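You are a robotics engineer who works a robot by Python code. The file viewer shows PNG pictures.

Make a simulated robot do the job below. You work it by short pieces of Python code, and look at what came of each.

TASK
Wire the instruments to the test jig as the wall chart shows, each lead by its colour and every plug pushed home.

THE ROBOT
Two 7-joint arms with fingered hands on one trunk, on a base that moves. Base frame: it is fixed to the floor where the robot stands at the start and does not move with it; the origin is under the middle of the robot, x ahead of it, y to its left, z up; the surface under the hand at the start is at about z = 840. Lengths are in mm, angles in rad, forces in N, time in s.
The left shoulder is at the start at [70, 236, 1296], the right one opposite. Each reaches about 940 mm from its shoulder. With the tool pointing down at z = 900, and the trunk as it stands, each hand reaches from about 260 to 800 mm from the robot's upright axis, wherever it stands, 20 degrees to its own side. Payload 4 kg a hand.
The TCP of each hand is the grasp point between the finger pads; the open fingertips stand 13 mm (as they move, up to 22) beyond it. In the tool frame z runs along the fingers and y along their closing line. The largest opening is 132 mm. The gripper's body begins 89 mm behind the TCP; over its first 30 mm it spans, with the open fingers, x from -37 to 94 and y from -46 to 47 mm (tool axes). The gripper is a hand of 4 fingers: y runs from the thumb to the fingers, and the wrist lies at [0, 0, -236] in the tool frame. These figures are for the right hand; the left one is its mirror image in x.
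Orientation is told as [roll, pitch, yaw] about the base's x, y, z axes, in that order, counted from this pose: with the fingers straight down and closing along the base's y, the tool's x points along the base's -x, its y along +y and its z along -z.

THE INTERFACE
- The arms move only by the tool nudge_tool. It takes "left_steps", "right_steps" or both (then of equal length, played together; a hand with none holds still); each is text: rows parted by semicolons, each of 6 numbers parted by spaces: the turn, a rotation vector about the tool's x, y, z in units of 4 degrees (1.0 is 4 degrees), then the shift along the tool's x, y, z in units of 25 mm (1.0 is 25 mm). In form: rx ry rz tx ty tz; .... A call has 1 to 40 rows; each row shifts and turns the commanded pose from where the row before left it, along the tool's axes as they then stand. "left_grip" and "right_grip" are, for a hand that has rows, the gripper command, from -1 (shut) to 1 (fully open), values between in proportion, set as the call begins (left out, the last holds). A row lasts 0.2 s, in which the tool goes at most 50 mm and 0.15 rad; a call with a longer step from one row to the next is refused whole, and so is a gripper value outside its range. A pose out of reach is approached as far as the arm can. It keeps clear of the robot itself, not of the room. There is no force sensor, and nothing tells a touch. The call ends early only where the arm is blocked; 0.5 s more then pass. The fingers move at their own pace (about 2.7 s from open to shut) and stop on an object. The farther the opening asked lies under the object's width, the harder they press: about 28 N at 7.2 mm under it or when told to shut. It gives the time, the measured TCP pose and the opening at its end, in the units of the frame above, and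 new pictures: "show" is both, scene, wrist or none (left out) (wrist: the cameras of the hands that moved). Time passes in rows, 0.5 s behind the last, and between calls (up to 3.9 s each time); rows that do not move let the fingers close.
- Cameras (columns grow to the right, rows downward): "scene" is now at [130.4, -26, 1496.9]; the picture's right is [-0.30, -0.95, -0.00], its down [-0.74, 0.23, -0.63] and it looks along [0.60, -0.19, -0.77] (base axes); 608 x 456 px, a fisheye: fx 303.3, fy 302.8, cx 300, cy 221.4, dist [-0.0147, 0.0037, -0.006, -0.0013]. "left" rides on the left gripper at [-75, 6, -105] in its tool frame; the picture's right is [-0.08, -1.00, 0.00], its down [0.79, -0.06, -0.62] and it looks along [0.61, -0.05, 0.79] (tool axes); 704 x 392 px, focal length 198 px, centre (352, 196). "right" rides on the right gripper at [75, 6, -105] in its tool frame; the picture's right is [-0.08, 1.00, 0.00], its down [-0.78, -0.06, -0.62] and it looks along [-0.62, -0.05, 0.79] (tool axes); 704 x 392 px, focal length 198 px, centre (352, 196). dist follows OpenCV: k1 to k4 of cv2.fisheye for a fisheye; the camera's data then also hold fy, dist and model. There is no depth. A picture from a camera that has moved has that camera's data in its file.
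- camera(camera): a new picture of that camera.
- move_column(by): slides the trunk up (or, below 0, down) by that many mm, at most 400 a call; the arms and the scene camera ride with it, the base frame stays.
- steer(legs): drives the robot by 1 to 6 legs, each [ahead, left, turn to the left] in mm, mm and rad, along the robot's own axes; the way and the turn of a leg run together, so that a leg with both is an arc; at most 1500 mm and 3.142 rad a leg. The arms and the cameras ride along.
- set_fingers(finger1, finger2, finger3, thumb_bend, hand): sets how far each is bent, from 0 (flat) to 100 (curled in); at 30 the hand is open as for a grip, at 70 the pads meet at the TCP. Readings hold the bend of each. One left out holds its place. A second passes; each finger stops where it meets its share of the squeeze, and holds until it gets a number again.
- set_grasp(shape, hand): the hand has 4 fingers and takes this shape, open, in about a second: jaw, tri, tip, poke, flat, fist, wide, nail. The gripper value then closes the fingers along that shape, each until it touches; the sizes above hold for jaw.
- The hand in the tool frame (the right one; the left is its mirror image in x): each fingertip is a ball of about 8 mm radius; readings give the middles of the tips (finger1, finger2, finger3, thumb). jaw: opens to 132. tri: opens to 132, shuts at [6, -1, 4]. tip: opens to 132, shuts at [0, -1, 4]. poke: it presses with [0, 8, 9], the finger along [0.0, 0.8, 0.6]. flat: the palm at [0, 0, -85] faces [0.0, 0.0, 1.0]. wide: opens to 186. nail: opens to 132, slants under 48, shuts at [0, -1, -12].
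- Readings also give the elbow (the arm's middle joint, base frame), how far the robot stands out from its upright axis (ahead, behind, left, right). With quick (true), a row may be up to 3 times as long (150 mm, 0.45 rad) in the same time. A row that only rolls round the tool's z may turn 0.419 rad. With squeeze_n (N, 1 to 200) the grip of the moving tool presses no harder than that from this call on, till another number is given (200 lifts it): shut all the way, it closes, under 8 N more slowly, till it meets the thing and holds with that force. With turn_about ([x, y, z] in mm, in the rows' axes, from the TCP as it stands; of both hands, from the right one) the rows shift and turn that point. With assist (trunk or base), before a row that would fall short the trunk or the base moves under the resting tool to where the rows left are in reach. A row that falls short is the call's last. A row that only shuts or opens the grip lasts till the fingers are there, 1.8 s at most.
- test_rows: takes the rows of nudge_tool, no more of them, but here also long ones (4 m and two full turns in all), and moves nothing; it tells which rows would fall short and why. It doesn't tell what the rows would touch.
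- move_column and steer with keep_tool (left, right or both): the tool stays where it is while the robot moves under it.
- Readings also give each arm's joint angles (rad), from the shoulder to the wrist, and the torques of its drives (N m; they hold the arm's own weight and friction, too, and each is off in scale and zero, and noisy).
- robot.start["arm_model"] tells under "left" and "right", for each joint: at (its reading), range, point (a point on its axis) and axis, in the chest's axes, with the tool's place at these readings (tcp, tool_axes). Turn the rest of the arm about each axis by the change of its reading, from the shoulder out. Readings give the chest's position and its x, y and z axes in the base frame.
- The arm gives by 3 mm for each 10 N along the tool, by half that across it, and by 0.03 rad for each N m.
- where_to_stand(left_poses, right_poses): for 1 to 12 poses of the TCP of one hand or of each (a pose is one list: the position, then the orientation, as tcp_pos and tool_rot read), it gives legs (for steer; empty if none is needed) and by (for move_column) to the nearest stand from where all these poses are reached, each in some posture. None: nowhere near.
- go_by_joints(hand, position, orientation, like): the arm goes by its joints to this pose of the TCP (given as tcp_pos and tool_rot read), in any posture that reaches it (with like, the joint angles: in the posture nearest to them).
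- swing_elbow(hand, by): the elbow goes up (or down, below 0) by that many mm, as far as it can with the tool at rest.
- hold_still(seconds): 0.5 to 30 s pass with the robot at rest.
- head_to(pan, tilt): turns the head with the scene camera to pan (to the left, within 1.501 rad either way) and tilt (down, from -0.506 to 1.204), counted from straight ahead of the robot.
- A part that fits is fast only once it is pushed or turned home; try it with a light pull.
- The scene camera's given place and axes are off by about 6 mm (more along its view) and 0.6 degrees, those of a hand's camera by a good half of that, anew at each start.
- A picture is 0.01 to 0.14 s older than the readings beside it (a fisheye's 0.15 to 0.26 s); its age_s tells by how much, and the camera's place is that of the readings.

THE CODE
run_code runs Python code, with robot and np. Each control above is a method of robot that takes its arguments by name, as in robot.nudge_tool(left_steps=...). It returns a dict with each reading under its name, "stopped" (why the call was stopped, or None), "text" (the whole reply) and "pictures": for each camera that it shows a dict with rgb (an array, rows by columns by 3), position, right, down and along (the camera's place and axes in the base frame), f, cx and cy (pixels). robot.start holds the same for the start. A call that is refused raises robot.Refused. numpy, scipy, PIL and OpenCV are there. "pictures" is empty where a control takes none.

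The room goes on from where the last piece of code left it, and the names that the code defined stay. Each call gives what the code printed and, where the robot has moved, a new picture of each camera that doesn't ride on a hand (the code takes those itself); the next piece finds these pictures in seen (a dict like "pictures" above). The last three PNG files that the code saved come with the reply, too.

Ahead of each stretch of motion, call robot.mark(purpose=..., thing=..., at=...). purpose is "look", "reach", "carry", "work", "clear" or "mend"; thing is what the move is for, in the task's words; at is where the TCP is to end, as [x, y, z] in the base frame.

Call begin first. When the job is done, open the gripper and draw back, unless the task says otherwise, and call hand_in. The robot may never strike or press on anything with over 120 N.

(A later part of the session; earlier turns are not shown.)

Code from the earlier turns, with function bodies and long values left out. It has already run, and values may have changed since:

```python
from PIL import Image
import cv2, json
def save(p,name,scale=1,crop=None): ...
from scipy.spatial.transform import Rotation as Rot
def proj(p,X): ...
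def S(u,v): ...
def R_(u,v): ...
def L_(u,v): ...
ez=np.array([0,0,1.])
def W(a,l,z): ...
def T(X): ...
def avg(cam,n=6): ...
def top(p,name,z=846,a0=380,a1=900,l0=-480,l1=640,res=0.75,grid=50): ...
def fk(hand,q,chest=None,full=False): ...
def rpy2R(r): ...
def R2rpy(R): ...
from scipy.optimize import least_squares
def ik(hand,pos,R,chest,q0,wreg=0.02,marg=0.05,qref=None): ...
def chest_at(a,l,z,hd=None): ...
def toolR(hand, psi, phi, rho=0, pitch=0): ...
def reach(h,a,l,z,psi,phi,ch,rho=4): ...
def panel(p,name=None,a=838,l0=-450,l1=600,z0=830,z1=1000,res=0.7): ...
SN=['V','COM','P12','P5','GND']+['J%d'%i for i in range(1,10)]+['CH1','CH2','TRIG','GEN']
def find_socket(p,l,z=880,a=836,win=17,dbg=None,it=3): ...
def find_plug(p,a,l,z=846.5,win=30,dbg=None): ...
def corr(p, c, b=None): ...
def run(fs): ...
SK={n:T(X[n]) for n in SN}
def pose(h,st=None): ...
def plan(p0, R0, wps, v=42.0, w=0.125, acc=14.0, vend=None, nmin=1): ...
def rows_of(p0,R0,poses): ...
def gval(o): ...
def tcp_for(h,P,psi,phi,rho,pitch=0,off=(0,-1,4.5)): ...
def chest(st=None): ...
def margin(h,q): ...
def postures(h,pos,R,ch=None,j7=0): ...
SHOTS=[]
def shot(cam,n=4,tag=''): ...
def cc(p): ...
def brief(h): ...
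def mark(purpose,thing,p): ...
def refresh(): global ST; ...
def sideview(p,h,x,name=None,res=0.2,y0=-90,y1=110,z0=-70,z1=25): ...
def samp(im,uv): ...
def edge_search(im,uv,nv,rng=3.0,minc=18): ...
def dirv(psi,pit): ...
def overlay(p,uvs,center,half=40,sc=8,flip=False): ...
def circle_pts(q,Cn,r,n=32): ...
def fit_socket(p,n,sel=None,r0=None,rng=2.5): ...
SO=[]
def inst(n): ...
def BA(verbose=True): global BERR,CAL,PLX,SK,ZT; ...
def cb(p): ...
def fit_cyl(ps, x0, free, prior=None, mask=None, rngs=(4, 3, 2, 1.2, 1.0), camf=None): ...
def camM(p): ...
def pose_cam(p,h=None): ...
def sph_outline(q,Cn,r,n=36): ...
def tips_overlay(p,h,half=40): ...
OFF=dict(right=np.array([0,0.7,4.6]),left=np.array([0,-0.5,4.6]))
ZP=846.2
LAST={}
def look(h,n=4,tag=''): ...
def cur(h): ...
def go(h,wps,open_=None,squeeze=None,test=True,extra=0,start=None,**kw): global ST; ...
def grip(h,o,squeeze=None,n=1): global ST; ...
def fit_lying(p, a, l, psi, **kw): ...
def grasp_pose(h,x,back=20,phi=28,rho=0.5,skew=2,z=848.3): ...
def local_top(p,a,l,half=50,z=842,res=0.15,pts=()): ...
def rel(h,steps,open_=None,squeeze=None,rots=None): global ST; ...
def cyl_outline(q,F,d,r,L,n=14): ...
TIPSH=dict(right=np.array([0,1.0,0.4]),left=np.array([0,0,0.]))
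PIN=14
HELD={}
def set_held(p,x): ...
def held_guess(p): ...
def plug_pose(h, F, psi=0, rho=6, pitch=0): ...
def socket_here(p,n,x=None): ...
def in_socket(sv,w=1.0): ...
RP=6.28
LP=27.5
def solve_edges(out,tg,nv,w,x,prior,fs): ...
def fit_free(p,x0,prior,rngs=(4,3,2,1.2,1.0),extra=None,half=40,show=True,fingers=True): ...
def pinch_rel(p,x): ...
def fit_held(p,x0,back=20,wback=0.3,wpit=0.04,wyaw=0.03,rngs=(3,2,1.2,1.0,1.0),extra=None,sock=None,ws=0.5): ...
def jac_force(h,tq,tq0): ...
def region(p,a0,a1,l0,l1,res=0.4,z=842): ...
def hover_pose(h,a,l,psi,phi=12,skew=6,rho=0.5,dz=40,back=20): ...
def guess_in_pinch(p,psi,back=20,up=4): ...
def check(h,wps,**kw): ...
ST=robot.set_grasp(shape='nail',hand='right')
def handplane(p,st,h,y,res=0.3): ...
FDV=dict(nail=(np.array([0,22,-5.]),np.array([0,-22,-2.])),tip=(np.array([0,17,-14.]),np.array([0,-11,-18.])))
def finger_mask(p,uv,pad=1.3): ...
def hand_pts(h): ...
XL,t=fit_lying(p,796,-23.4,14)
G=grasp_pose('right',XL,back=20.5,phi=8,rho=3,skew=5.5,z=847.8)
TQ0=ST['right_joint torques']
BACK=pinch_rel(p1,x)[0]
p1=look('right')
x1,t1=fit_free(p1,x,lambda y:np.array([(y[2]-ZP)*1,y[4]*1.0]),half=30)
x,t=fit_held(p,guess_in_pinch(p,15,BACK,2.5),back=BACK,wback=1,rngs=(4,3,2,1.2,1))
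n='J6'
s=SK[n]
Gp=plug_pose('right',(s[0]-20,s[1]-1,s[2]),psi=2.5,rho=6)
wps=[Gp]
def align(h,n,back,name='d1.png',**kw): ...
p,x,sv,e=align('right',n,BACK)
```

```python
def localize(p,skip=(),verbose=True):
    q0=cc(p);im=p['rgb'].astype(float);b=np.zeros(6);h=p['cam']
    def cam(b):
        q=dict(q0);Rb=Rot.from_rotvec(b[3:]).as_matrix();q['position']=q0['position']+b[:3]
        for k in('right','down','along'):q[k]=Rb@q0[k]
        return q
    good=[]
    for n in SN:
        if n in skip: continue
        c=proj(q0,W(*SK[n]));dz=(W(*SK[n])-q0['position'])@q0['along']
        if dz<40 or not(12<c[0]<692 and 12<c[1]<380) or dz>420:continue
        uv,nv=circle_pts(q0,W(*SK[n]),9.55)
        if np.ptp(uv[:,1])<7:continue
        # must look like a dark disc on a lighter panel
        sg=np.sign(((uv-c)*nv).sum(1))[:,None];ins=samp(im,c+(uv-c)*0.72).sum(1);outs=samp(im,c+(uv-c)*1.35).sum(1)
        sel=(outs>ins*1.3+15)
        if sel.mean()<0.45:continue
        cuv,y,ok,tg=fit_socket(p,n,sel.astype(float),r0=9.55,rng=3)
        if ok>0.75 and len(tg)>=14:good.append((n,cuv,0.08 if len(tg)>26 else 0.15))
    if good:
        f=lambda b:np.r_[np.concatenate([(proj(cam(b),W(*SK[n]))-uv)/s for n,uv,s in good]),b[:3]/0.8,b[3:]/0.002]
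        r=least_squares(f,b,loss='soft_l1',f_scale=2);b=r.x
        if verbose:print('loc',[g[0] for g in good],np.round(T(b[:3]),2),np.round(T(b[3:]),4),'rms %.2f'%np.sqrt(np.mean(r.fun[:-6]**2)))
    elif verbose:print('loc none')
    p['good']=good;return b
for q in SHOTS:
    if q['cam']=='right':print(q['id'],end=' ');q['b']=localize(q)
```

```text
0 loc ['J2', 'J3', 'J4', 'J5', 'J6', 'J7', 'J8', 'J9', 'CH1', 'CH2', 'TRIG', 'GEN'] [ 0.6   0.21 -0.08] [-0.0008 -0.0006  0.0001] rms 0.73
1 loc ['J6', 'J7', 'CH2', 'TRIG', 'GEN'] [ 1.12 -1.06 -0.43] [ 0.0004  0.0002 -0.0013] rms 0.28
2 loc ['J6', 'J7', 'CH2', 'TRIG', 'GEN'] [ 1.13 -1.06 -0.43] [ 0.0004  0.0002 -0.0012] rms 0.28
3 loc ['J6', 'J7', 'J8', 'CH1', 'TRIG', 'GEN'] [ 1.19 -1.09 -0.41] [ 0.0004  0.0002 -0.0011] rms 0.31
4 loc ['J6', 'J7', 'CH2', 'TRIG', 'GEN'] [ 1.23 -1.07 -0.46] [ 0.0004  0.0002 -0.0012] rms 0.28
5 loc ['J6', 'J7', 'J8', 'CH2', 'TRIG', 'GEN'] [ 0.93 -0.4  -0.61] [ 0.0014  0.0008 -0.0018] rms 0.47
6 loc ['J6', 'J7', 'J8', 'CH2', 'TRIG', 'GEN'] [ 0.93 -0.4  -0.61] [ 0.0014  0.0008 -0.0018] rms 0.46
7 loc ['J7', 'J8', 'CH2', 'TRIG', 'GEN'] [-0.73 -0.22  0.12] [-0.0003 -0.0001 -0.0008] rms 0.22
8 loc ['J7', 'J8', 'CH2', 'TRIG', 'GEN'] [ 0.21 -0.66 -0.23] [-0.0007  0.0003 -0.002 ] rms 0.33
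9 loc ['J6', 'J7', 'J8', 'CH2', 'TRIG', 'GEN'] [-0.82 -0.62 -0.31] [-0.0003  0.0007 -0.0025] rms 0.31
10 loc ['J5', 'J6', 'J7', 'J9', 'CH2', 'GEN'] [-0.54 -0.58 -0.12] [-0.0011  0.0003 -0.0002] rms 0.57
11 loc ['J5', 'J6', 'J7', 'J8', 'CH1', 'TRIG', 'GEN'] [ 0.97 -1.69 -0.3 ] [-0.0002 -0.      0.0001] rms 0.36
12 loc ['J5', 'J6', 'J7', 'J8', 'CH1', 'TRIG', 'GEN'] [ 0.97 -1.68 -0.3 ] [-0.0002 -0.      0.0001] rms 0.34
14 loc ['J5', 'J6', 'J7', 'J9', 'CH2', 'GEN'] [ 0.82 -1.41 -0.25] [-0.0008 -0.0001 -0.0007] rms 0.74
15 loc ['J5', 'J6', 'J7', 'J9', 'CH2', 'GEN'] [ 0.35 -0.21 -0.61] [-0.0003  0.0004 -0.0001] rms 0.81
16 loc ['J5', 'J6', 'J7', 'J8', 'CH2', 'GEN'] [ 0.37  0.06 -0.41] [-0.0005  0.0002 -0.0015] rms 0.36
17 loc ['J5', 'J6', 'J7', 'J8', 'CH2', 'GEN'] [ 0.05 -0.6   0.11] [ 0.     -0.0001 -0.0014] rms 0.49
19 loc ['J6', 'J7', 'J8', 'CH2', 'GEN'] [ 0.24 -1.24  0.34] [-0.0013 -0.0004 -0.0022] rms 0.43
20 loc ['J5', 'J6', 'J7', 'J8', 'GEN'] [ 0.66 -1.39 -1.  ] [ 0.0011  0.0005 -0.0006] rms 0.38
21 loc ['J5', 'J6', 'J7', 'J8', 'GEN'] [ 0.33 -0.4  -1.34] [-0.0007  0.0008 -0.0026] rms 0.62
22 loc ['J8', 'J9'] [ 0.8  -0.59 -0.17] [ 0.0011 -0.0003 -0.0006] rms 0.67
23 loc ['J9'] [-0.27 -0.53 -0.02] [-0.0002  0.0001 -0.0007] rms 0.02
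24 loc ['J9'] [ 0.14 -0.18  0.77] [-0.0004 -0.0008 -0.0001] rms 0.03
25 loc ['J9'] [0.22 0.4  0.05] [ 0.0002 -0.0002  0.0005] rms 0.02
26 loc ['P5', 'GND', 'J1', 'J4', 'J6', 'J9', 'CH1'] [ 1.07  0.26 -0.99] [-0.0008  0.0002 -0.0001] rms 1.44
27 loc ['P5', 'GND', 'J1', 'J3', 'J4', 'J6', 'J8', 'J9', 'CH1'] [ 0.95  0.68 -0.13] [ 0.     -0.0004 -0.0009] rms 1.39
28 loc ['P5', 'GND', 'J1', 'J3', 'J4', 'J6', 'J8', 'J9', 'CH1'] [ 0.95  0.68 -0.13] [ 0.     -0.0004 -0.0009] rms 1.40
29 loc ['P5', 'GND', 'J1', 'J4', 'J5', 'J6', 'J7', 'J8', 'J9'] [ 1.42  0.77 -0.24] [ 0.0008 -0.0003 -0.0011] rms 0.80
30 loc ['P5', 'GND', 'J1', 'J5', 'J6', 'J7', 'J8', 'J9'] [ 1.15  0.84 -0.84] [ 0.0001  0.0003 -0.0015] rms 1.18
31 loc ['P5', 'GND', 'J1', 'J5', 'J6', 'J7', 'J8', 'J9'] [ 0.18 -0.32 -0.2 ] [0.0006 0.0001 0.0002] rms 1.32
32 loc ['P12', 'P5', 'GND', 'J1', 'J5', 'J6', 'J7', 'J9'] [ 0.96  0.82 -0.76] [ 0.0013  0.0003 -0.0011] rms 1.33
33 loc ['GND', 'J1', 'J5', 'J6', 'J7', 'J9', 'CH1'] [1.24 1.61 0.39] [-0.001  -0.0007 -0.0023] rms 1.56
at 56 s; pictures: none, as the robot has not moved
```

```python
def updateBA(ids):
    global SO
    SO=[(i,n,uv) for i in ids for n,uv,s in SHOTS[i]['good'] if s<0.1]
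    BA()
BAIDS=[0,2,5,9,11,16,20,22,26,28,29,30,32,33]
updateBA(BAIDS)
for q in SHOTS:
    if q['cam']=='right':q['b']=localize(q,verbose=q['id']>25)
def cl(p):
    q=cc(p);b=p.get('b')
    if b is None:return q
    Rb=Rot.from_rotvec(b[3:]).as_matrix();q['position']=q['position']+b[:3]
    for k in('right','down','along'):q[k]=Rb@q[k]
    return q
def chroma(p):
    y=cv2.cvtColor(p['rgb'].astype(np.float32),cv2.COLOR_RGB2YCrCb).astype(float);y[...,0]*=0;return y*2
def fit_dims(p,x0,mode,free):
    q=cl(p);im=chroma(p) if mode else p['rgb'].astype(float);x=np.array(x0,float);free=list(free)
    def full(y):z=x.copy();z[free]=y;return z
    out=lambda y:(lambda z:cyl_outline(q,W(*z[:3]),dirv(z[3],z[4]),z[5],z[6]))(full(y))
    y=x[free]
    for rng in(3,2,1.2,1,1):
        uv,nv,kd=out(y);off,w=edge_search(im,uv,nv,rng,minc=10)
        w=np.sqrt(w)*np.where((kd[:,0]==2)&(np.abs(kd[:,1])<0.55),0,1)*np.where((kd[:,0]==1)&(np.abs(kd[:,1])<0.3),0,1)*finger_mask(p,uv,2.5)
        y,res=solve_edges(out,uv+off[:,None]*nv,nv,w,y,lambda y:np.zeros(1),0.15*rng+0.1)
    return full(y),np.sqrt(np.mean(res**2))
for i,x0 in[(4,[709,-324.3,ZP,-10,0]),(4,[721.5,-271.3,ZP,-12,0]),(5,[710,-324.5,ZP,-10,0]),(22,[659.8,-175.2,ZP,-88,0]),(22,[608,-179,ZP,-85,0]),(28,[810.8,-19.2,ZP,14.7,0]),(29,[810.8,-19.2,ZP,14.7,0]),(30,[810.8,-19.2,ZP,14.7,0])]:
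    print(i,[ (np.round(z[[0,1,3,5,6]],2).tolist(),round(e,2)) for z,e in[fit_dims(SHOTS[i],[*x0,RP,LP],m,[0,1,3,5,6]) for m in(0,1)]])
```

```text
cost 285.2 zt zs a0 slope pj pi [845.844 884.072 824.839  -0.     41.174  50.273] [-0.21 -0.21 -0.16 -0.14]
scene [-0.0061  0.0126 -0.0016] [-0.67  7.58 11.46]
right [ 0.0012 -0.0024 -0.006 ] [ 0.97 -0.26  0.46]
left [-0.0003  0.0038  0.0017] [ 1.52  0.46 -3.28]
0 right [0.31 0.05 0.13] [-0.0003 -0.0006 -0.0002] 11
2 right [ 0.73 -0.45 -0.16] [-0.0004  0.0001 -0.0031] 4
5 right [ 0.76 -0.26 -0.3 ] [ 0.0005  0.0009 -0.002 ] 5
9 right [-0.08 -0.51 -0.3 ] [-0.0004  0.0007 -0.0014] 5
11 right [-0.1 -0.6  0.2] [-0.0006 -0.0005 -0.0012] 1
16 right [ 0.42 -0.05 -0.27] [-0.0007  0.0003 -0.0011] 4
20 right [ 0.22 -0.67 -0.3 ] [-0.0012  0.0004 -0.0014] 3
22 right [ 0.26 -0.25  0.52] [-0.0005 -0.0011 -0.0002] 1
26 right [ 0.29 -0.07 -0.21] [-0.0004  0.0004 -0.0006] 6
28 right [0.86 0.34 0.05] [ 0.0005 -0.0008 -0.0005] 6
29 right [0.77 0.19 0.32] [ 0.001  -0.0007  0.0001] 3
30 right [ 0.8   0.3  -0.39] [ 0.0003  0.0007 -0.0006] 4
32 right [ 0.18  0.18 -0.05] [ 0.0007  0.0003 -0.0013] 5
33 right [1.27 0.54 0.4 ] [ 0.0003 -0.0019  0.0001] 4
{'V': [824.6, 509.0, 884.1], 'P12': [824.6, 369.2, 884.1], 'J1': [824.7, 188.1, 884.1], 'CH1': [824.7, -227.3, 884.1]}
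loc ['P5', 'GND', 'J1', 'J4', 'J6', 'J9', 'CH1'] [ 0.95 -0.24 -0.72] [-0.0002  0.      0.0008] rms 0.83
loc ['P5', 'GND', 'J1', 'J3', 'J4', 'J6', 'J8', 'J9', 'CH1'] [0.83 0.22 0.13] [ 0.0006 -0.0006 -0.0002] rms 1.05
loc ['P5', 'GND', 'J1', 'J3', 'J4', 'J6', 'J8', 'J9', 'CH1'] [0.82 0.22 0.13] [ 0.0006 -0.0006 -0.0002] rms 1.06
loc ['P12', 'P5', 'GND', 'J1', 'J4', 'J5', 'J6', 'J7', 'J8', 'J9'] [1.03 0.4  0.17] [ 0.0009 -0.0006 -0.0012] rms 0.71
loc ['P5', 'GND', 'J1', 'J5', 'J6', 'J7', 'J8', 'J9'] [ 0.81  0.43 -0.47] [ 0.0003  0.0001 -0.0015] rms 1.14
loc ['P5', 'GND', 'J1', 'J5', 'J6', 'J7', 'J8', 'J9'] [-0.17 -0.7   0.18] [ 0.0006 -0.0001 -0.    ] rms 1.18
loc ['P12', 'P5', 'GND', 'J1', 'J5', 'J6', 'J7', 'J9'] [ 0.59  0.48 -0.35] [ 0.0012  0.0001 -0.0014] rms 1.21
loc ['GND', 'J1', 'J5', 'J6', 'J7', 'J9', 'CH1'] [1.1  1.07 0.68] [-0.0003 -0.0009 -0.0012] rms 0.88
4 [([708.7, -324.42, -9.86, 6.18, 26.46], np.float64(0.1)), ([708.85, -324.36, -9.57, 6.2, 26.44], np.float64(0.05))]
4 [([721.58, -271.43, -11.92, 6.23, 26.93], np.float64(0.08)), ([721.6, -271.33, -11.78, 6.16, 26.96], np.float64(0.06))]
5 [([709.26, -324.6, -9.12, 6.0, 26.94], np.float64(0.26)), ([708.54, -324.53, -9.63, 6.2, 26.22], np.float64(0.05))]
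22 [([659.68, -175.28, -88.18, 6.19, 27.4], np.float64(0.26)), ([659.57, -175.15, -88.14, 6.15, 26.66], np.float64(0.09))]
22 [([608.04, -177.79, -84.69, 6.47, 26.47], np.float64(0.26)), ([607.83, -178.14, -84.36, 6.29, 26.58], np.float64(0.07))]
28 [([810.85, -19.69, 13.97, 6.54, 27.07], np.float64(0.22)), ([810.36, -19.8, 14.56, 6.14, 27.27], np.float64(0.05))]
29 [([810.52, -19.94, 14.02, 6.74, 26.14], np.float64(0.23)), ([810.26, -19.96, 14.32, 6.17, 27.4], np.float64(0.06))]
30 [([810.54, -20.08, 13.9, 6.59, 26.59], np.float64(0.25)), ([810.01, -20.09, 14.3, 6.17, 27.2], np.float64(0.05))]
at 56 s; pictures: none, as the robot has not moved
```

```python
RP=6.18;LP=26.8;PIN=14
MODE=dict(right=1,left=1)
PLUGGED={'CH2'}
def look(h,n=4,tag='',v=False):
    p=shot(h,n,tag);p['b']=localize(p,skip=PLUGGED,verbose=v);LAST[h]=p;return p
def hp(p):
    P_,R=pose_cam(p);b=p.get('b')
    if b is None:return P_,R
    Rb=Rot.from_rotvec(b[3:]).as_matrix();return p['position']+b[:3]+Rb@(P_-p['position']),Rb@R
def cur(h):
    q=robot.camera(camera=h)['pictures'][h]
    if h in LAST and np.linalg.norm(LAST[h]['position']-q['position'])<0.4:return hp(LAST[h])
    return pose_cam(q,h)
def fit_free(p,x0,prior,rngs=(4,3,2,1.2,1.0),extra=None,half=30,show=True,fingers=True,mode=None):
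    mode=MODE.get(p['cam'],1) if mode is None else mode
    q=cl(p);im=chroma(p) if mode else p['rgb'].astype(float);x=np.array(x0[:5],float)
    out=lambda x:cyl_outline(q,W(*x[:3]),dirv(x[3],x[4]),RP if mode else RP+0.1,LP if mode else LP+0.2)
    for rng in rngs:
        uv,nv,kd=out(x);off,w=edge_search(im,uv,nv,rng,minc=9)
        w=np.sqrt(w)*np.where((kd[:,0]==2)&(np.abs(kd[:,1])<0.52),0,1)*np.where((kd[:,0]==1)&(np.abs(kd[:,1])<0.28),0,1)
        if p['cam']!='scene' and fingers:w=w*finger_mask(p,uv)
        if extra is not None:w=w*extra(kd,uv)
        tg=uv+off[:,None]*nv
        x,res=solve_edges(out,tg,nv,w,x,prior,0.15*rng+0.1)
    d=dirv(x[3],x[4])
    if show:print('plug',np.round(x,2).tolist(),'tip',np.round(T(W(*x[:3])+PIN*d),1),'res %.2f med %.2f n %d'%(np.sqrt(np.mean(res**2)),np.median(np.abs(res)),len(res)))
    pinc=sph_outline(q,W(*x[:3])+d*(PIN-2),2.0,12)
    return x,overlay(p,[(out(x)[0],(0,255,0)),(tg[w>0],(255,0,0)),(pinc,(255,255,0))],proj(q,W(*x[:3])-8*d),half,int(360/half),True)
def pinch_pt(p):
    h=p['cam'];P_,R=hp(p);ft=np.array(p['st'][h+'_fingertips']);c=(ft[1]+ft[3])/2+[0,0.5,0];c[0]=0;c=c+TIPSH[h];return P_+R@c,R
def pinch_rel(p,x):
    h=p['cam'];c,R=pinch_pt(p)
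    v=c-W(*x[:3]);d=dirv(x[3],x[4]);y=R[:,1]-(R[:,1]@d)*d;y/=np.linalg.norm(y);up=np.cross(d,y)*(1 if h=='right' else -1)
    return np.array([-v@d,v@y,v@up])
def guess_in_pinch(p,psi,back=20,up=3):
    return [*T(pinch_pt(p)[0]+back*dirv(psi,0)-up*ez),psi,0]
def set_held(p,x):
    h=p['cam'];P_,R=hp(p);HELD[h]=(R.T@(W(*x[:3])-P_),R.T@dirv(x[3],x[4]))
def held_guess(p):
    h=p['cam'];P_,R=hp(p);F=T(P_+R@HELD[h][0]);d=T(R@HELD[h][1])
    return [*F,np.degrees(np.arctan2(d[1],d[0])),np.degrees(np.arcsin(d[2]))]
def fit_lying(p,a,l,psi,**kw):
    F=T(W(a,l,ZP)+LP/2*dirv(psi,0))
    return fit_free(p,[*F,psi,0],lambda y:np.array([(y[2]-ZP)*10,y[4]*10]),**kw)
def socket_here(p,n,x=None):
    q=cl(p);uv,nv=circle_pts(q,W(*SK[n]),9.55);sel=finger_mask(p,uv,2.0).astype(float)
    if x is not None:
        d=dirv(x[3],x[4])
        for k in(0,6,12):
            Cn=W(*x[:3])-k*d;sel*=np.linalg.norm(uv-proj(q,Cn),axis=1)>q['f']*RP/np.linalg.norm(Cn-q['position'])+2.5
    im=p['rgb'].astype(float);y=np.array(SK[n][1:]);a=SK[n][0]
    for it in range(4):
        uv,nv=circle_pts(q,W(a,*y),9.55);off,w=edge_search(im,uv,nv,3 if it<2 else 1.2,minc=12);w=np.sqrt(w)*sel;tg=uv+off[:,None]*nv
        r=least_squares(lambda y:((circle_pts(q,W(a,*y),9.55)[0]-tg)*nv).sum(1)*w,y,loss='cauchy',f_scale=0.25);y=r.x
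    print('socket',n,'offset from map',np.round(y-SK[n][1:],2),'n',(w>0).sum())
    return np.array([a,*y]),proj(q,W(a,*y)),tg[w>0]
def align(h,n,back,name='d1.png',wback=1,**kw):
    p=look(h,v=True);x,t=fit_held(p,held_guess(p),back=back,wback=wback,**kw);sv,c,tg=socket_here(p,n,x)
    e=T(W(*x[:3])+PIN*dirv(x[3],x[4]))-sv
    print('tip - socket',np.round(e,2),ST[h+'_bend'])
    q=cl(p);d=dirv(x[3],x[4])
    t2=overlay(p,[(tg,(255,0,0)),(c,(0,255,0)),(sph_outline(q,W(*x[:3])+d*(PIN-2),2.0,12),(255,255,0))],proj(q,W(*x[:3])+8*d),20,18,True)
    t2=np.clip(t2.astype(float)*1.8,0,255).astype(np.uint8)
    Image.fromarray(np.hstack([t,t2])).save(name);set_held(p,x);return p,x,sv,e
for i in(30,31):
    x,t=fit_lying(SHOTS[i],797,-23.4,14);print(pinch_rel(SHOTS[i],x))
BACK=pinch_rel(SHOTS[31],x)[0];set_held(SHOTS[31],x)
x,t=fit_held(SHOTS[32],held_guess(SHOTS[32]),back=BACK,wback=1)
p,x,sv,e=align('right','J6',BACK)
```

```text
plug [809.81, -20.15, 846.2, 14.32, 0.0] tip [823.4 -16.7 846.2] res 0.07 med 0.04 n 54
[18.63181981  0.65722492  2.17177361]
plug [809.85, -19.53, 846.2, 16.85, 0.0] tip [823.2 -15.5 846.2] res 0.18 med 0.16 n 35
[19.45862913  0.39261064  3.26249244]
plug [803.08, -20.01, 865.04, 16.87, 3.56] tip [816.5 -16.  865.9] res 0.09 med 0.02 n 36
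  pinch back, side, up [19.4  0.5  3.9]
loc ['GND', 'J1', 'J5', 'J6', 'J7', 'J9', 'CH1'] [1.1  1.07 0.68] [-0.0003 -0.0009 -0.0012] rms 0.87
plug [804.82, -17.45, 886.37, 3.15, 3.73] tip [818.8 -16.7 887.3] res 0.09 med 0.03 n 37
  pinch back, side, up [19.4  0.5  3.6]
socket J6 offset from map [-0.03  0.02] n 23
tip - socket [-5.92  1.11  3.19] [16.0, 73.0, 12.0, 56.0]
at 56 s; pictures: d1.png
```

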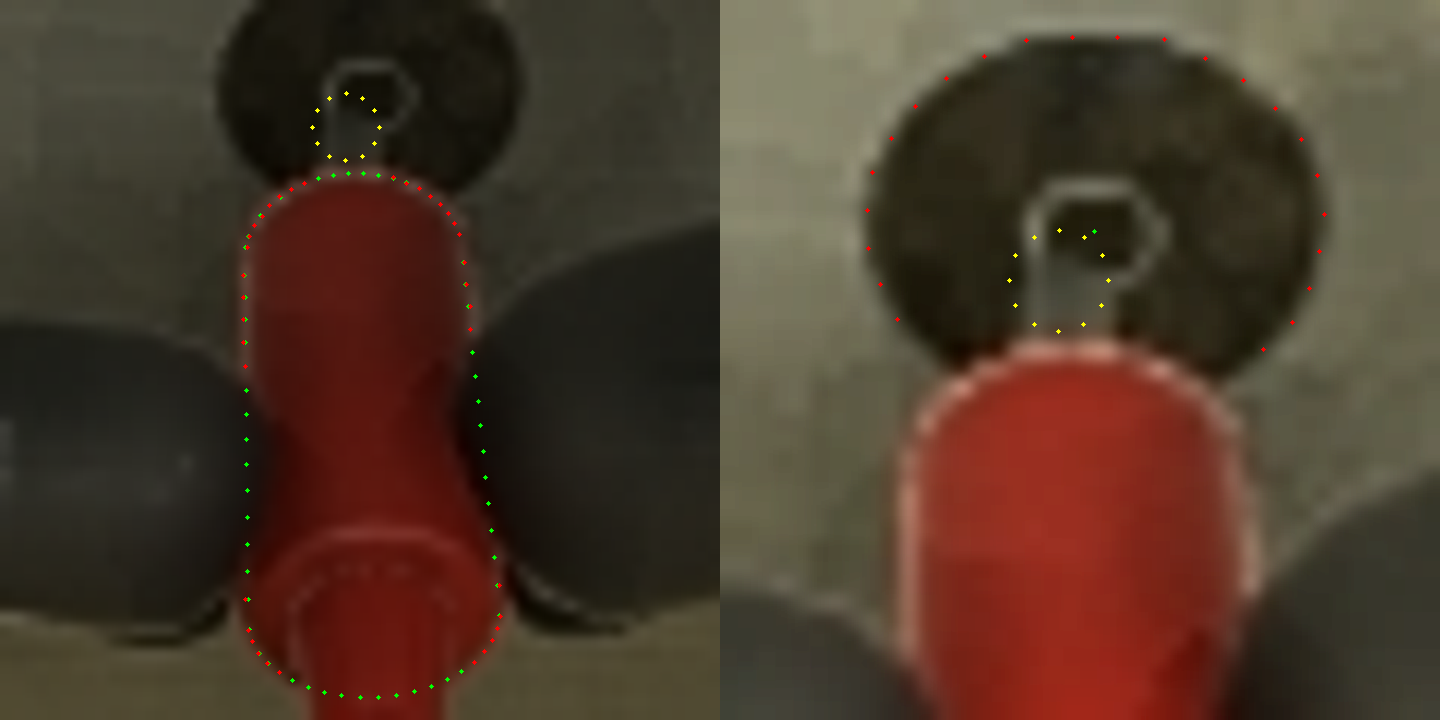

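```python
TQ0=ST['right_joint torques']
mark('work','red lead, plug into J6',cur('right')[0]+W(20,-1,-2))
rel('right',[(1,-1.0,-2.8),(2.5,0,0),(2.5,0,0),(2.5,0,0),(2,0,0.5)])
print(jac_force('right',ST['right_joint torques'],TQ0)[0])
p,x,sv,e=align('right','J6',BACK)
```

```text
right t=57.3 stop None tcp [796.1 -17.7 877.9] open 8.4 q [ 1.29  0.24 -1.99  1.17 -0.83 -0.12  0.85] chestz 1442.1
  asked [10.5 -1.  -2.3] moved [ 8.7 -2.9 -1.2] turned [-0.01 -0.07  0.16] tips [[0.0, 11.1, -11.4], [0.7, -14.9, -13.3]] tq [22.33, -1.27, 6.9, -1.18, 0.46, -0.41, -0.04]
[ 0.7 -1.5  1.8]
loc ['GND', 'J1', 'J2', 'J6', 'J9', 'CH1'] [ 0.28  0.93 -0.36] [ 0.      0.0001 -0.0016] rms 0.87
plug [813.83, -18.98, 884.47, 4.7, 4.48] tip [827.7 -17.8 885.6] res 0.13 med 0.09 n 38
  pinch back, side, up [19.3  0.4  4.3]
socket J6 offset from map [-0.01  0.06] n 21
tip - socket [ 3.06 -0.07  1.43] [16.0, 73.0, 12.0, 56.0]
at 57 s; pictures: scene, d1.png
```

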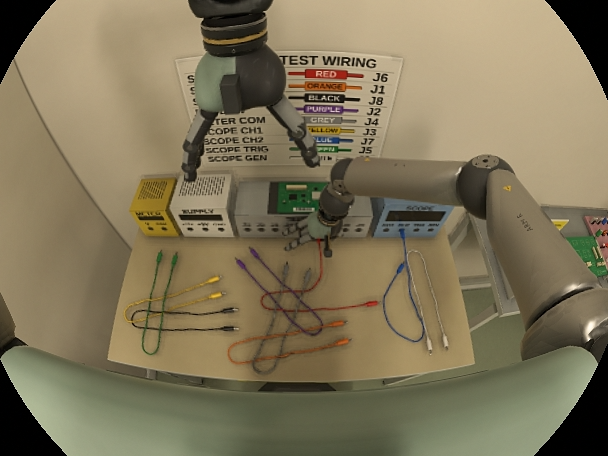

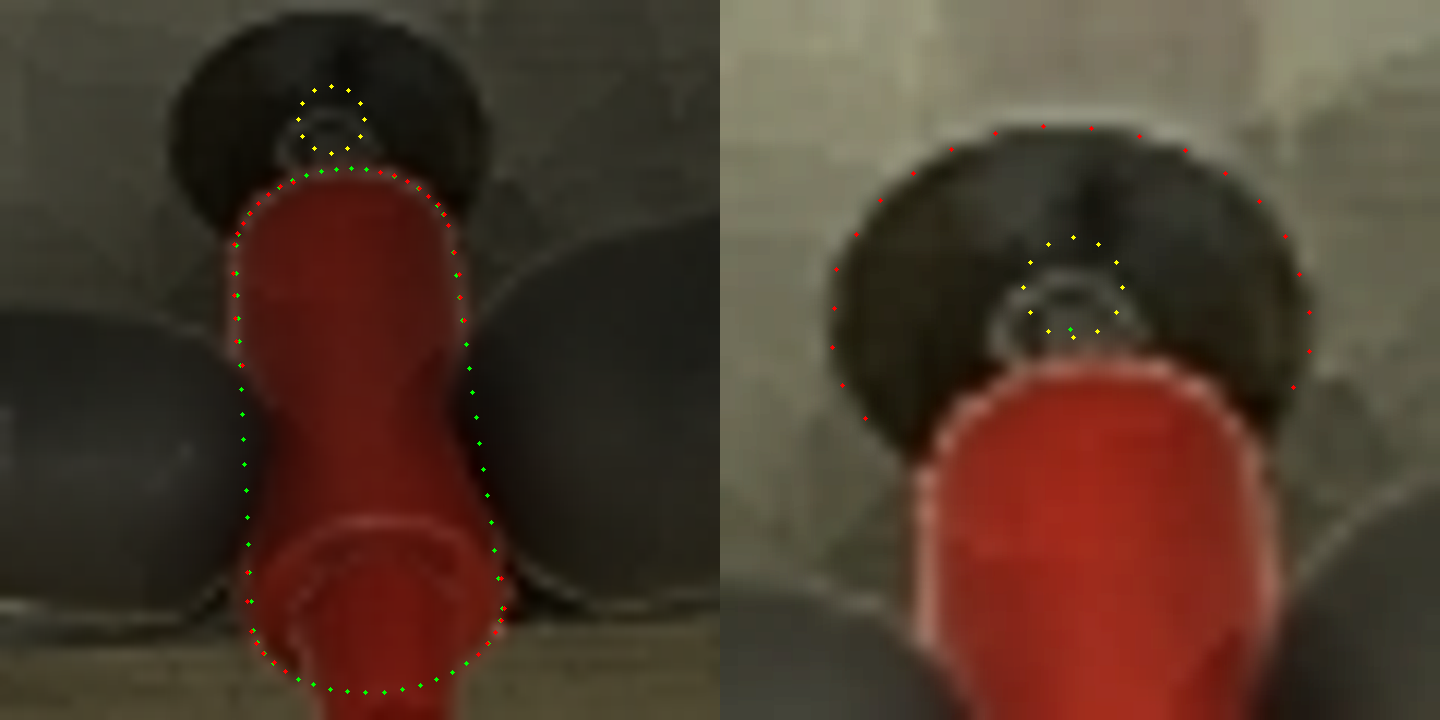

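```python
rel('right',[(1,0.7,0.8)]+[(3,0.1,0.3)]*6,squeeze=12)
print(jac_force('right',ST['right_joint torques'],TQ0))
p,x,sv,e=align('right','J6',BACK,wback=0.3)
```

```text
right t=59.1 stop None tcp [806.  -15.9 876.3] open 6.3 q [ 1.29  0.19 -2.01  1.08 -0.82 -0.07  0.82] chestz 1444.9
  asked [19.   1.3  2.6] moved [10.3  1.6  0.4] turned [-0.1   0.08  0.8 ] tips [[-0.1, 10.4, -10.9], [-0.4, -13.7, -12.9]] tq [30.69, 0.42, 9.04, -7.17, 3.7, -3.13, 0.45]
(array([17.5,  0.2, -0.8]), array([ 0.13,  0.02, -0.29,  0.15,  0.25,  0.09,  0.55]), array([15.9, -0. , -0. ]), array([ 0.06, -0.46, -0.32]))
loc ['GND', 'J1', 'J2', 'J6', 'J8', 'J9'] [ 0.26  0.2  -0.36] [-0.001   0.0001 -0.0004] rms 0.91
plug [822.88, -17.87, 884.05, 1.39, 7.11] tip [836.8 -17.5 885.8] res 0.13 med 0.08 n 35
  pinch back, side, up [17.5  0.2  5. ]
socket J6 offset from map [0.22 0.01] n 18
tip - socket [1.208e+01 1.000e-02 1.710e+00] [22.0, 74.0, 18.0, 90.0]
at 59 s; pictures: scene, d1.png
```

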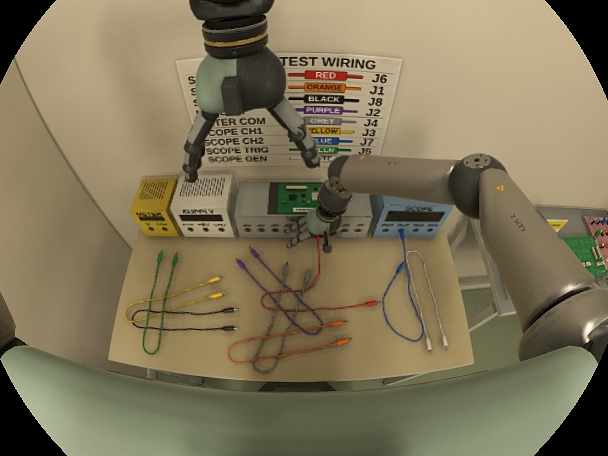

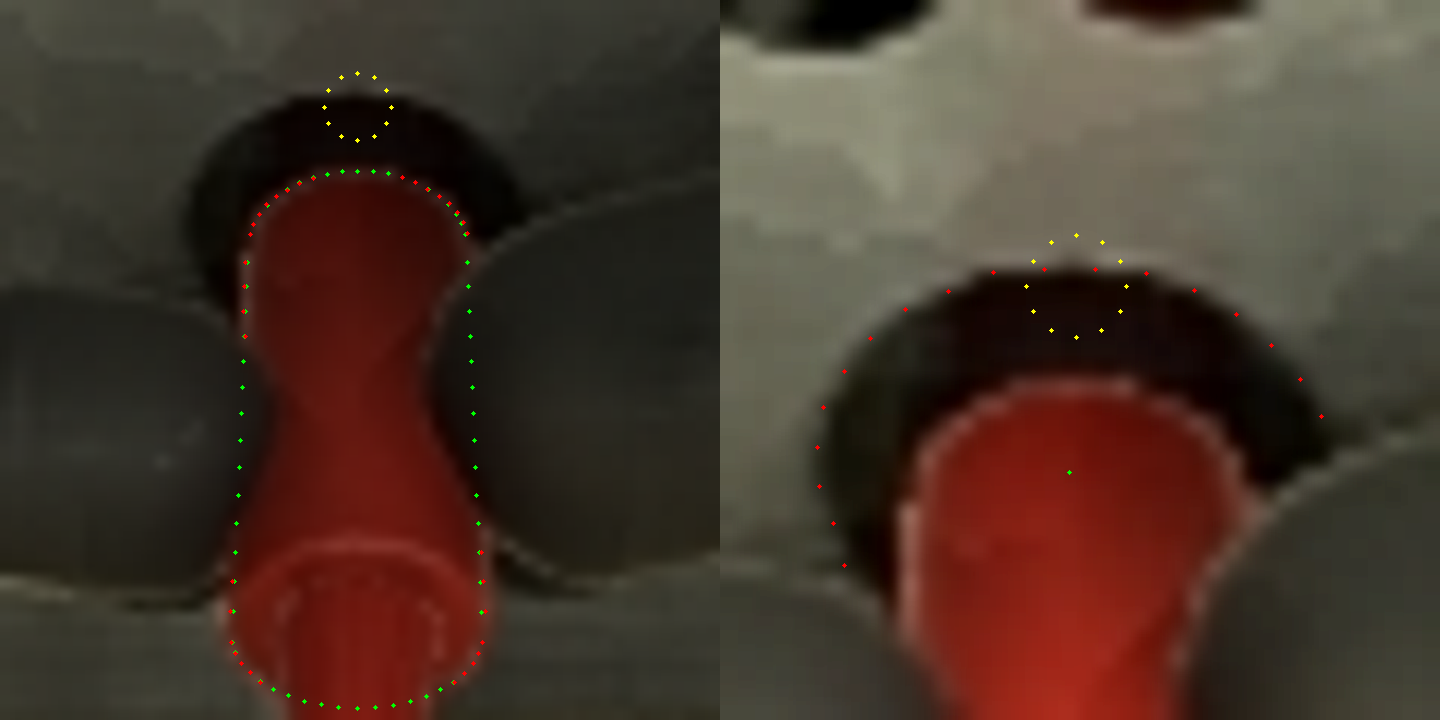

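```python
rel('right',[(1,0,1),(1.5,0,1),(1.5,0,0.5),(1.5,0,0)],rots=[(0,0,1.5),(0,0,1.5),(0,0,0),(0,0,0)])
print(jac_force('right',ST['right_joint torques'],TQ0),ST['right_fingertips'])
p,x,sv,e=align('right','J6',17.5,wback=0.3)
```

```text
right t=60.4 stop None tcp [808.5 -16.3 877.4] open 6.0 q [ 1.3   0.18 -2.03  1.06 -0.82 -0.03  0.76] chestz 1444.7
  asked [ 5.5 -0.   2.5] moved [ 2.2 -1.4  1.3] turned [0.   0.15 3.14] tips [[-0.1, 10.4, -10.9], [-0.4, -13.7, -12.9]] tq [34.88, 0.8, 10.58, -9.39, 4.55, -3.98, 0.47]
(array([22.6,  0.4,  1.8]), array([ 0.09, -0.17, -0.2 , -0.15, -0.06,  0.18,  0.57]), array([23.3,  1.5,  1.8]), array([-0.45,  0.43, -0.37])) [[23.4, 82.1, 2.4], [-0.1, 10.4, -10.9], [-23.1, 83.9, 1.8], [-0.4, -13.7, -12.9]]
loc ['J1', 'J2', 'J6', 'J8', 'J9'] [ 1.39  0.74 -0.49] [-0.0002 -0.0002 -0.0009] rms 0.66
plug [824.66, -18.21, 884.25, 2.49, 4.89] tip [838.6 -17.6 885.4] res 0.13 med 0.05 n 33
  pinch back, side, up [15.7  0.   4.8]
socket J6 offset from map [ 0.   -0.07] n 10
tip - socket [13.91  0.16  1.44] [22.0, 74.0, 18.0, 90.0]
at 60 s; pictures: scene, d1.png
```

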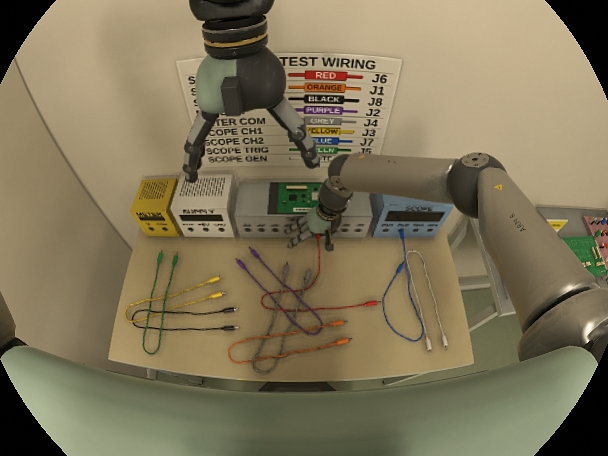

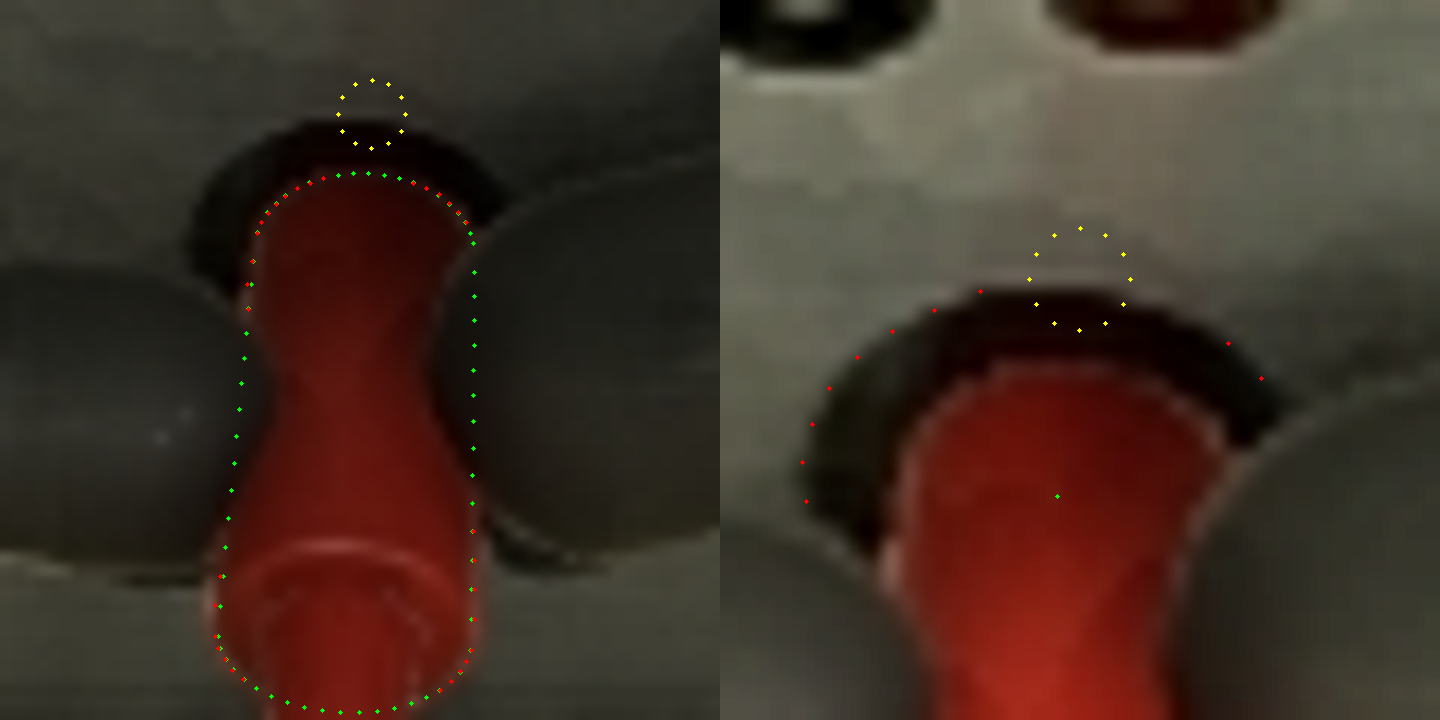

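```python
rel('right',[(-7,0,-1),(-7,0,-1)])
print(jac_force('right',ST['right_joint torques'],TQ0)[0])
p,x,sv,e=align('right','J6',16,wback=0.3,name='d2.png')
ps=shot('scene',6);Image.fromarray(top(cc(ps),None,a0=400,a1=850,l0=-460,l1=100,res=0.5)).save('t1.png')
```

```text
right t=61.2 stop None tcp [807.7 -16.4 878.5] open 5.6 q [ 1.3   0.21 -2.01  1.11 -0.82 -0.07  0.79] chestz 1443.8
  asked [-14.  -0.  -2.] moved [-2.   1.   1.1] turned [ 0.08 -0.41 -0.94] tips [[-0.1, 10.4, -10.9], [-0.2, -13.5, -11.8]] tq [21.88, -2.59, 6.86, -1.02, -0.11, 0.36, 0.17]
[-0.7 -0.7  2.2]
loc ['GND', 'J1', 'J2', 'J6', 'J8', 'J9'] [ 0.49 -0.39 -0.7 ] [0.0016 0.0002 0.0007] rms 0.77
plug [822.73, -18.25, 885.52, 1.94, 2.23] tip [836.7 -17.8 886.1] res 0.09 med 0.05 n 33
  pinch back, side, up [15.6  0.6  2.7]
socket J6 offset from map [0.12 0.01] n 13
tip - socket [12.03 -0.13  1.98] [22.0, 74.0, 19.0, 89.0]
at 61 s; pictures: scene, d2.png, t1.png
```

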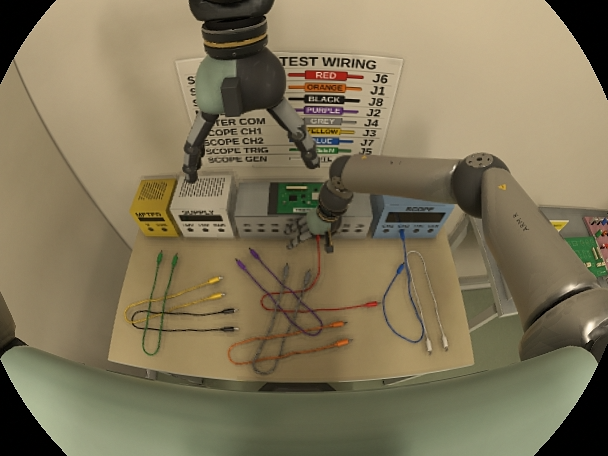

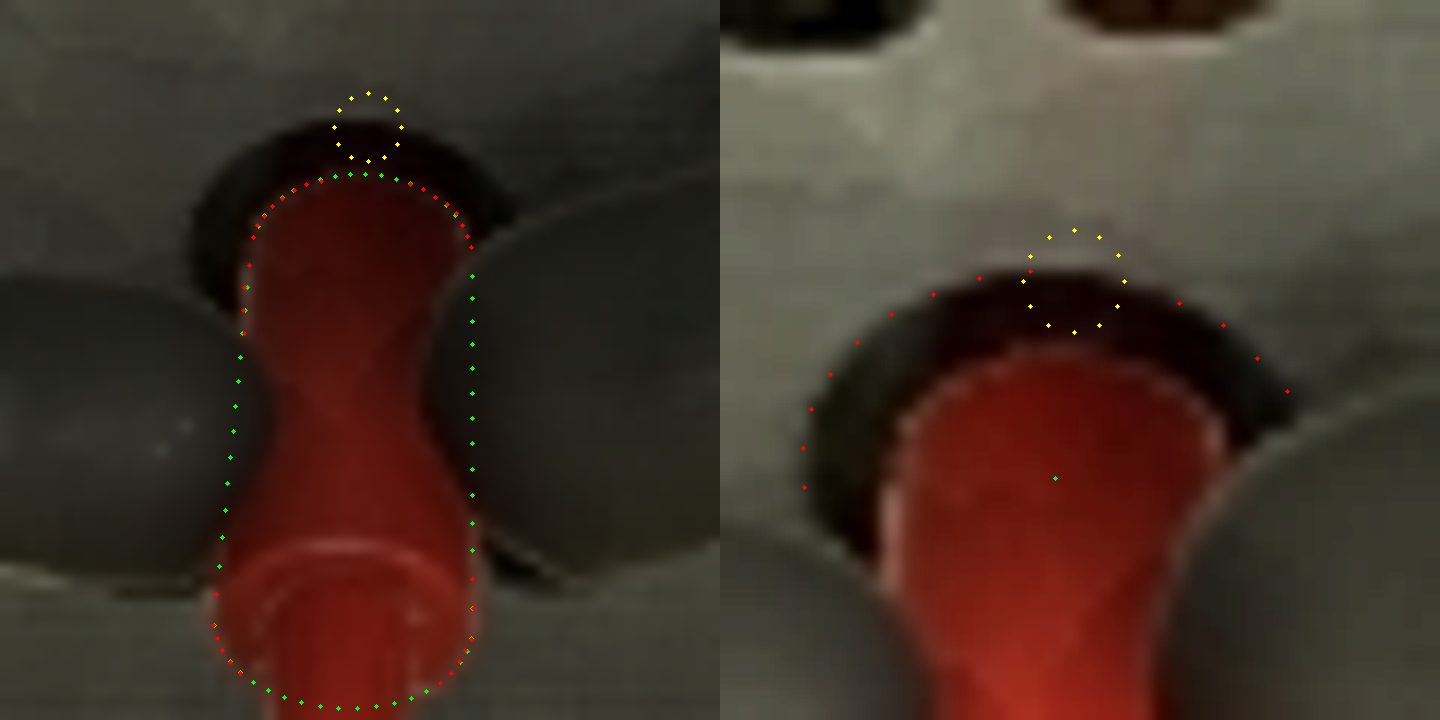

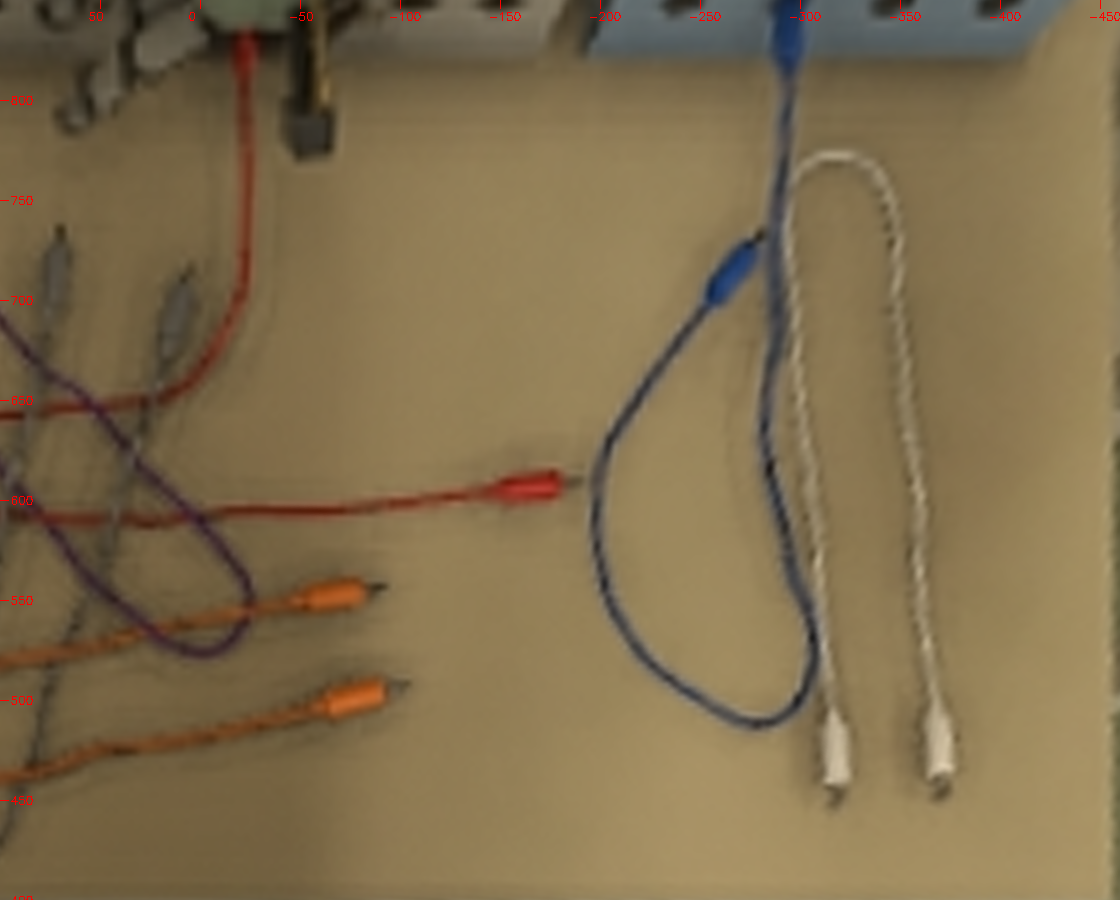

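```python
def grasp_pose(h,x,back=21.5,phi=8,rho=3,skew=9,z=847.8):
    Pp=T(W(*x[:3])-back*dirv(x[3],0));Pp[2]=z
    return tcp_for(h,Pp,x[3]+(skew if h=='right' else -skew),phi,rho,off=OFF[h])
def hover_pose(h,a,l,psi,dz=40,**kw):
    F=T(W(a,l,ZP)+LP/2*dirv(psi,0));G=grasp_pose(h,[*F,psi],**kw);return (G[0]+dz*ez,G[1])
def release(h,thing,n,o=21):
    mark('clear',thing,cur(h)[0]+W(-10,0,28));PLUGGED.add(n)
    rel(h,[(0,0,0)]*3,open_=o);HELD.pop(h,None)
release('right','red lead, plug in J6','J6')
P_,R=cur('right');H=hover_pose('right',715,-267,-38)
wps=[(P_+W(-12,0,26),R),tcp_for('right',(745,-140,935),-10,8,4,off=OFF['right']),H];check('right',wps)
mark('reach','blue lead, plug for J7',H[0])
go('right',wps,v=42,w=0.14)
p=look('right',v=True);save(p,'r0.png',2);XL,t=fit_lying(p,715,-267,-38)
Image.fromarray(np.hstack([t,local_top(p,705,-270,half=54,z=843)])).save('d1.png')
```

```text
right t=63.0 stop None tcp [806.5 -15.4 877.8] open 21.5 q [ 1.3   0.21 -2.01  1.1  -0.82 -0.07  0.79] chestz 1444.5
  asked [0. 0. 0.] moved [-1.1  0.4 -0.9] turned [ 0.11  0.23 -0.4 ] tips [[0.7, 18.9, -10.4], [0.9, -21.2, -11.5]] tq [21.67, -2.21, 6.4, -0.87, 0.26, -0.04, -0.06]
  clearance panel 5.2 (0, 5) of 10 bench 37.2
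right t=66.1 stop None tcp [ 711.4 -262.8  878.4] open 21.5 q [ 1.29  0.82 -2.    1.6  -0.84 -0.33  1.24] chestz 1442.3
  rows 10 err [ 0.1 -0.5  1.1] [-0.0025 -0.0001  0.0014] tips [[0.7, 18.9, -10.4], [0.9, -21.2, -11.5]]
loc ['J8', 'CH1', 'TRIG', 'GEN'] [ 1.14 -0.35 -0.01] [-0.0003 -0.0005 -0.0007] rms 0.27
plug [724.45, -273.73, 846.2, -37.69, 0.0] tip [ 735.5 -282.3  846.2] res 0.07 med 0.03 n 54
at 66 s; pictures: scene, r0.png, d1.png
```

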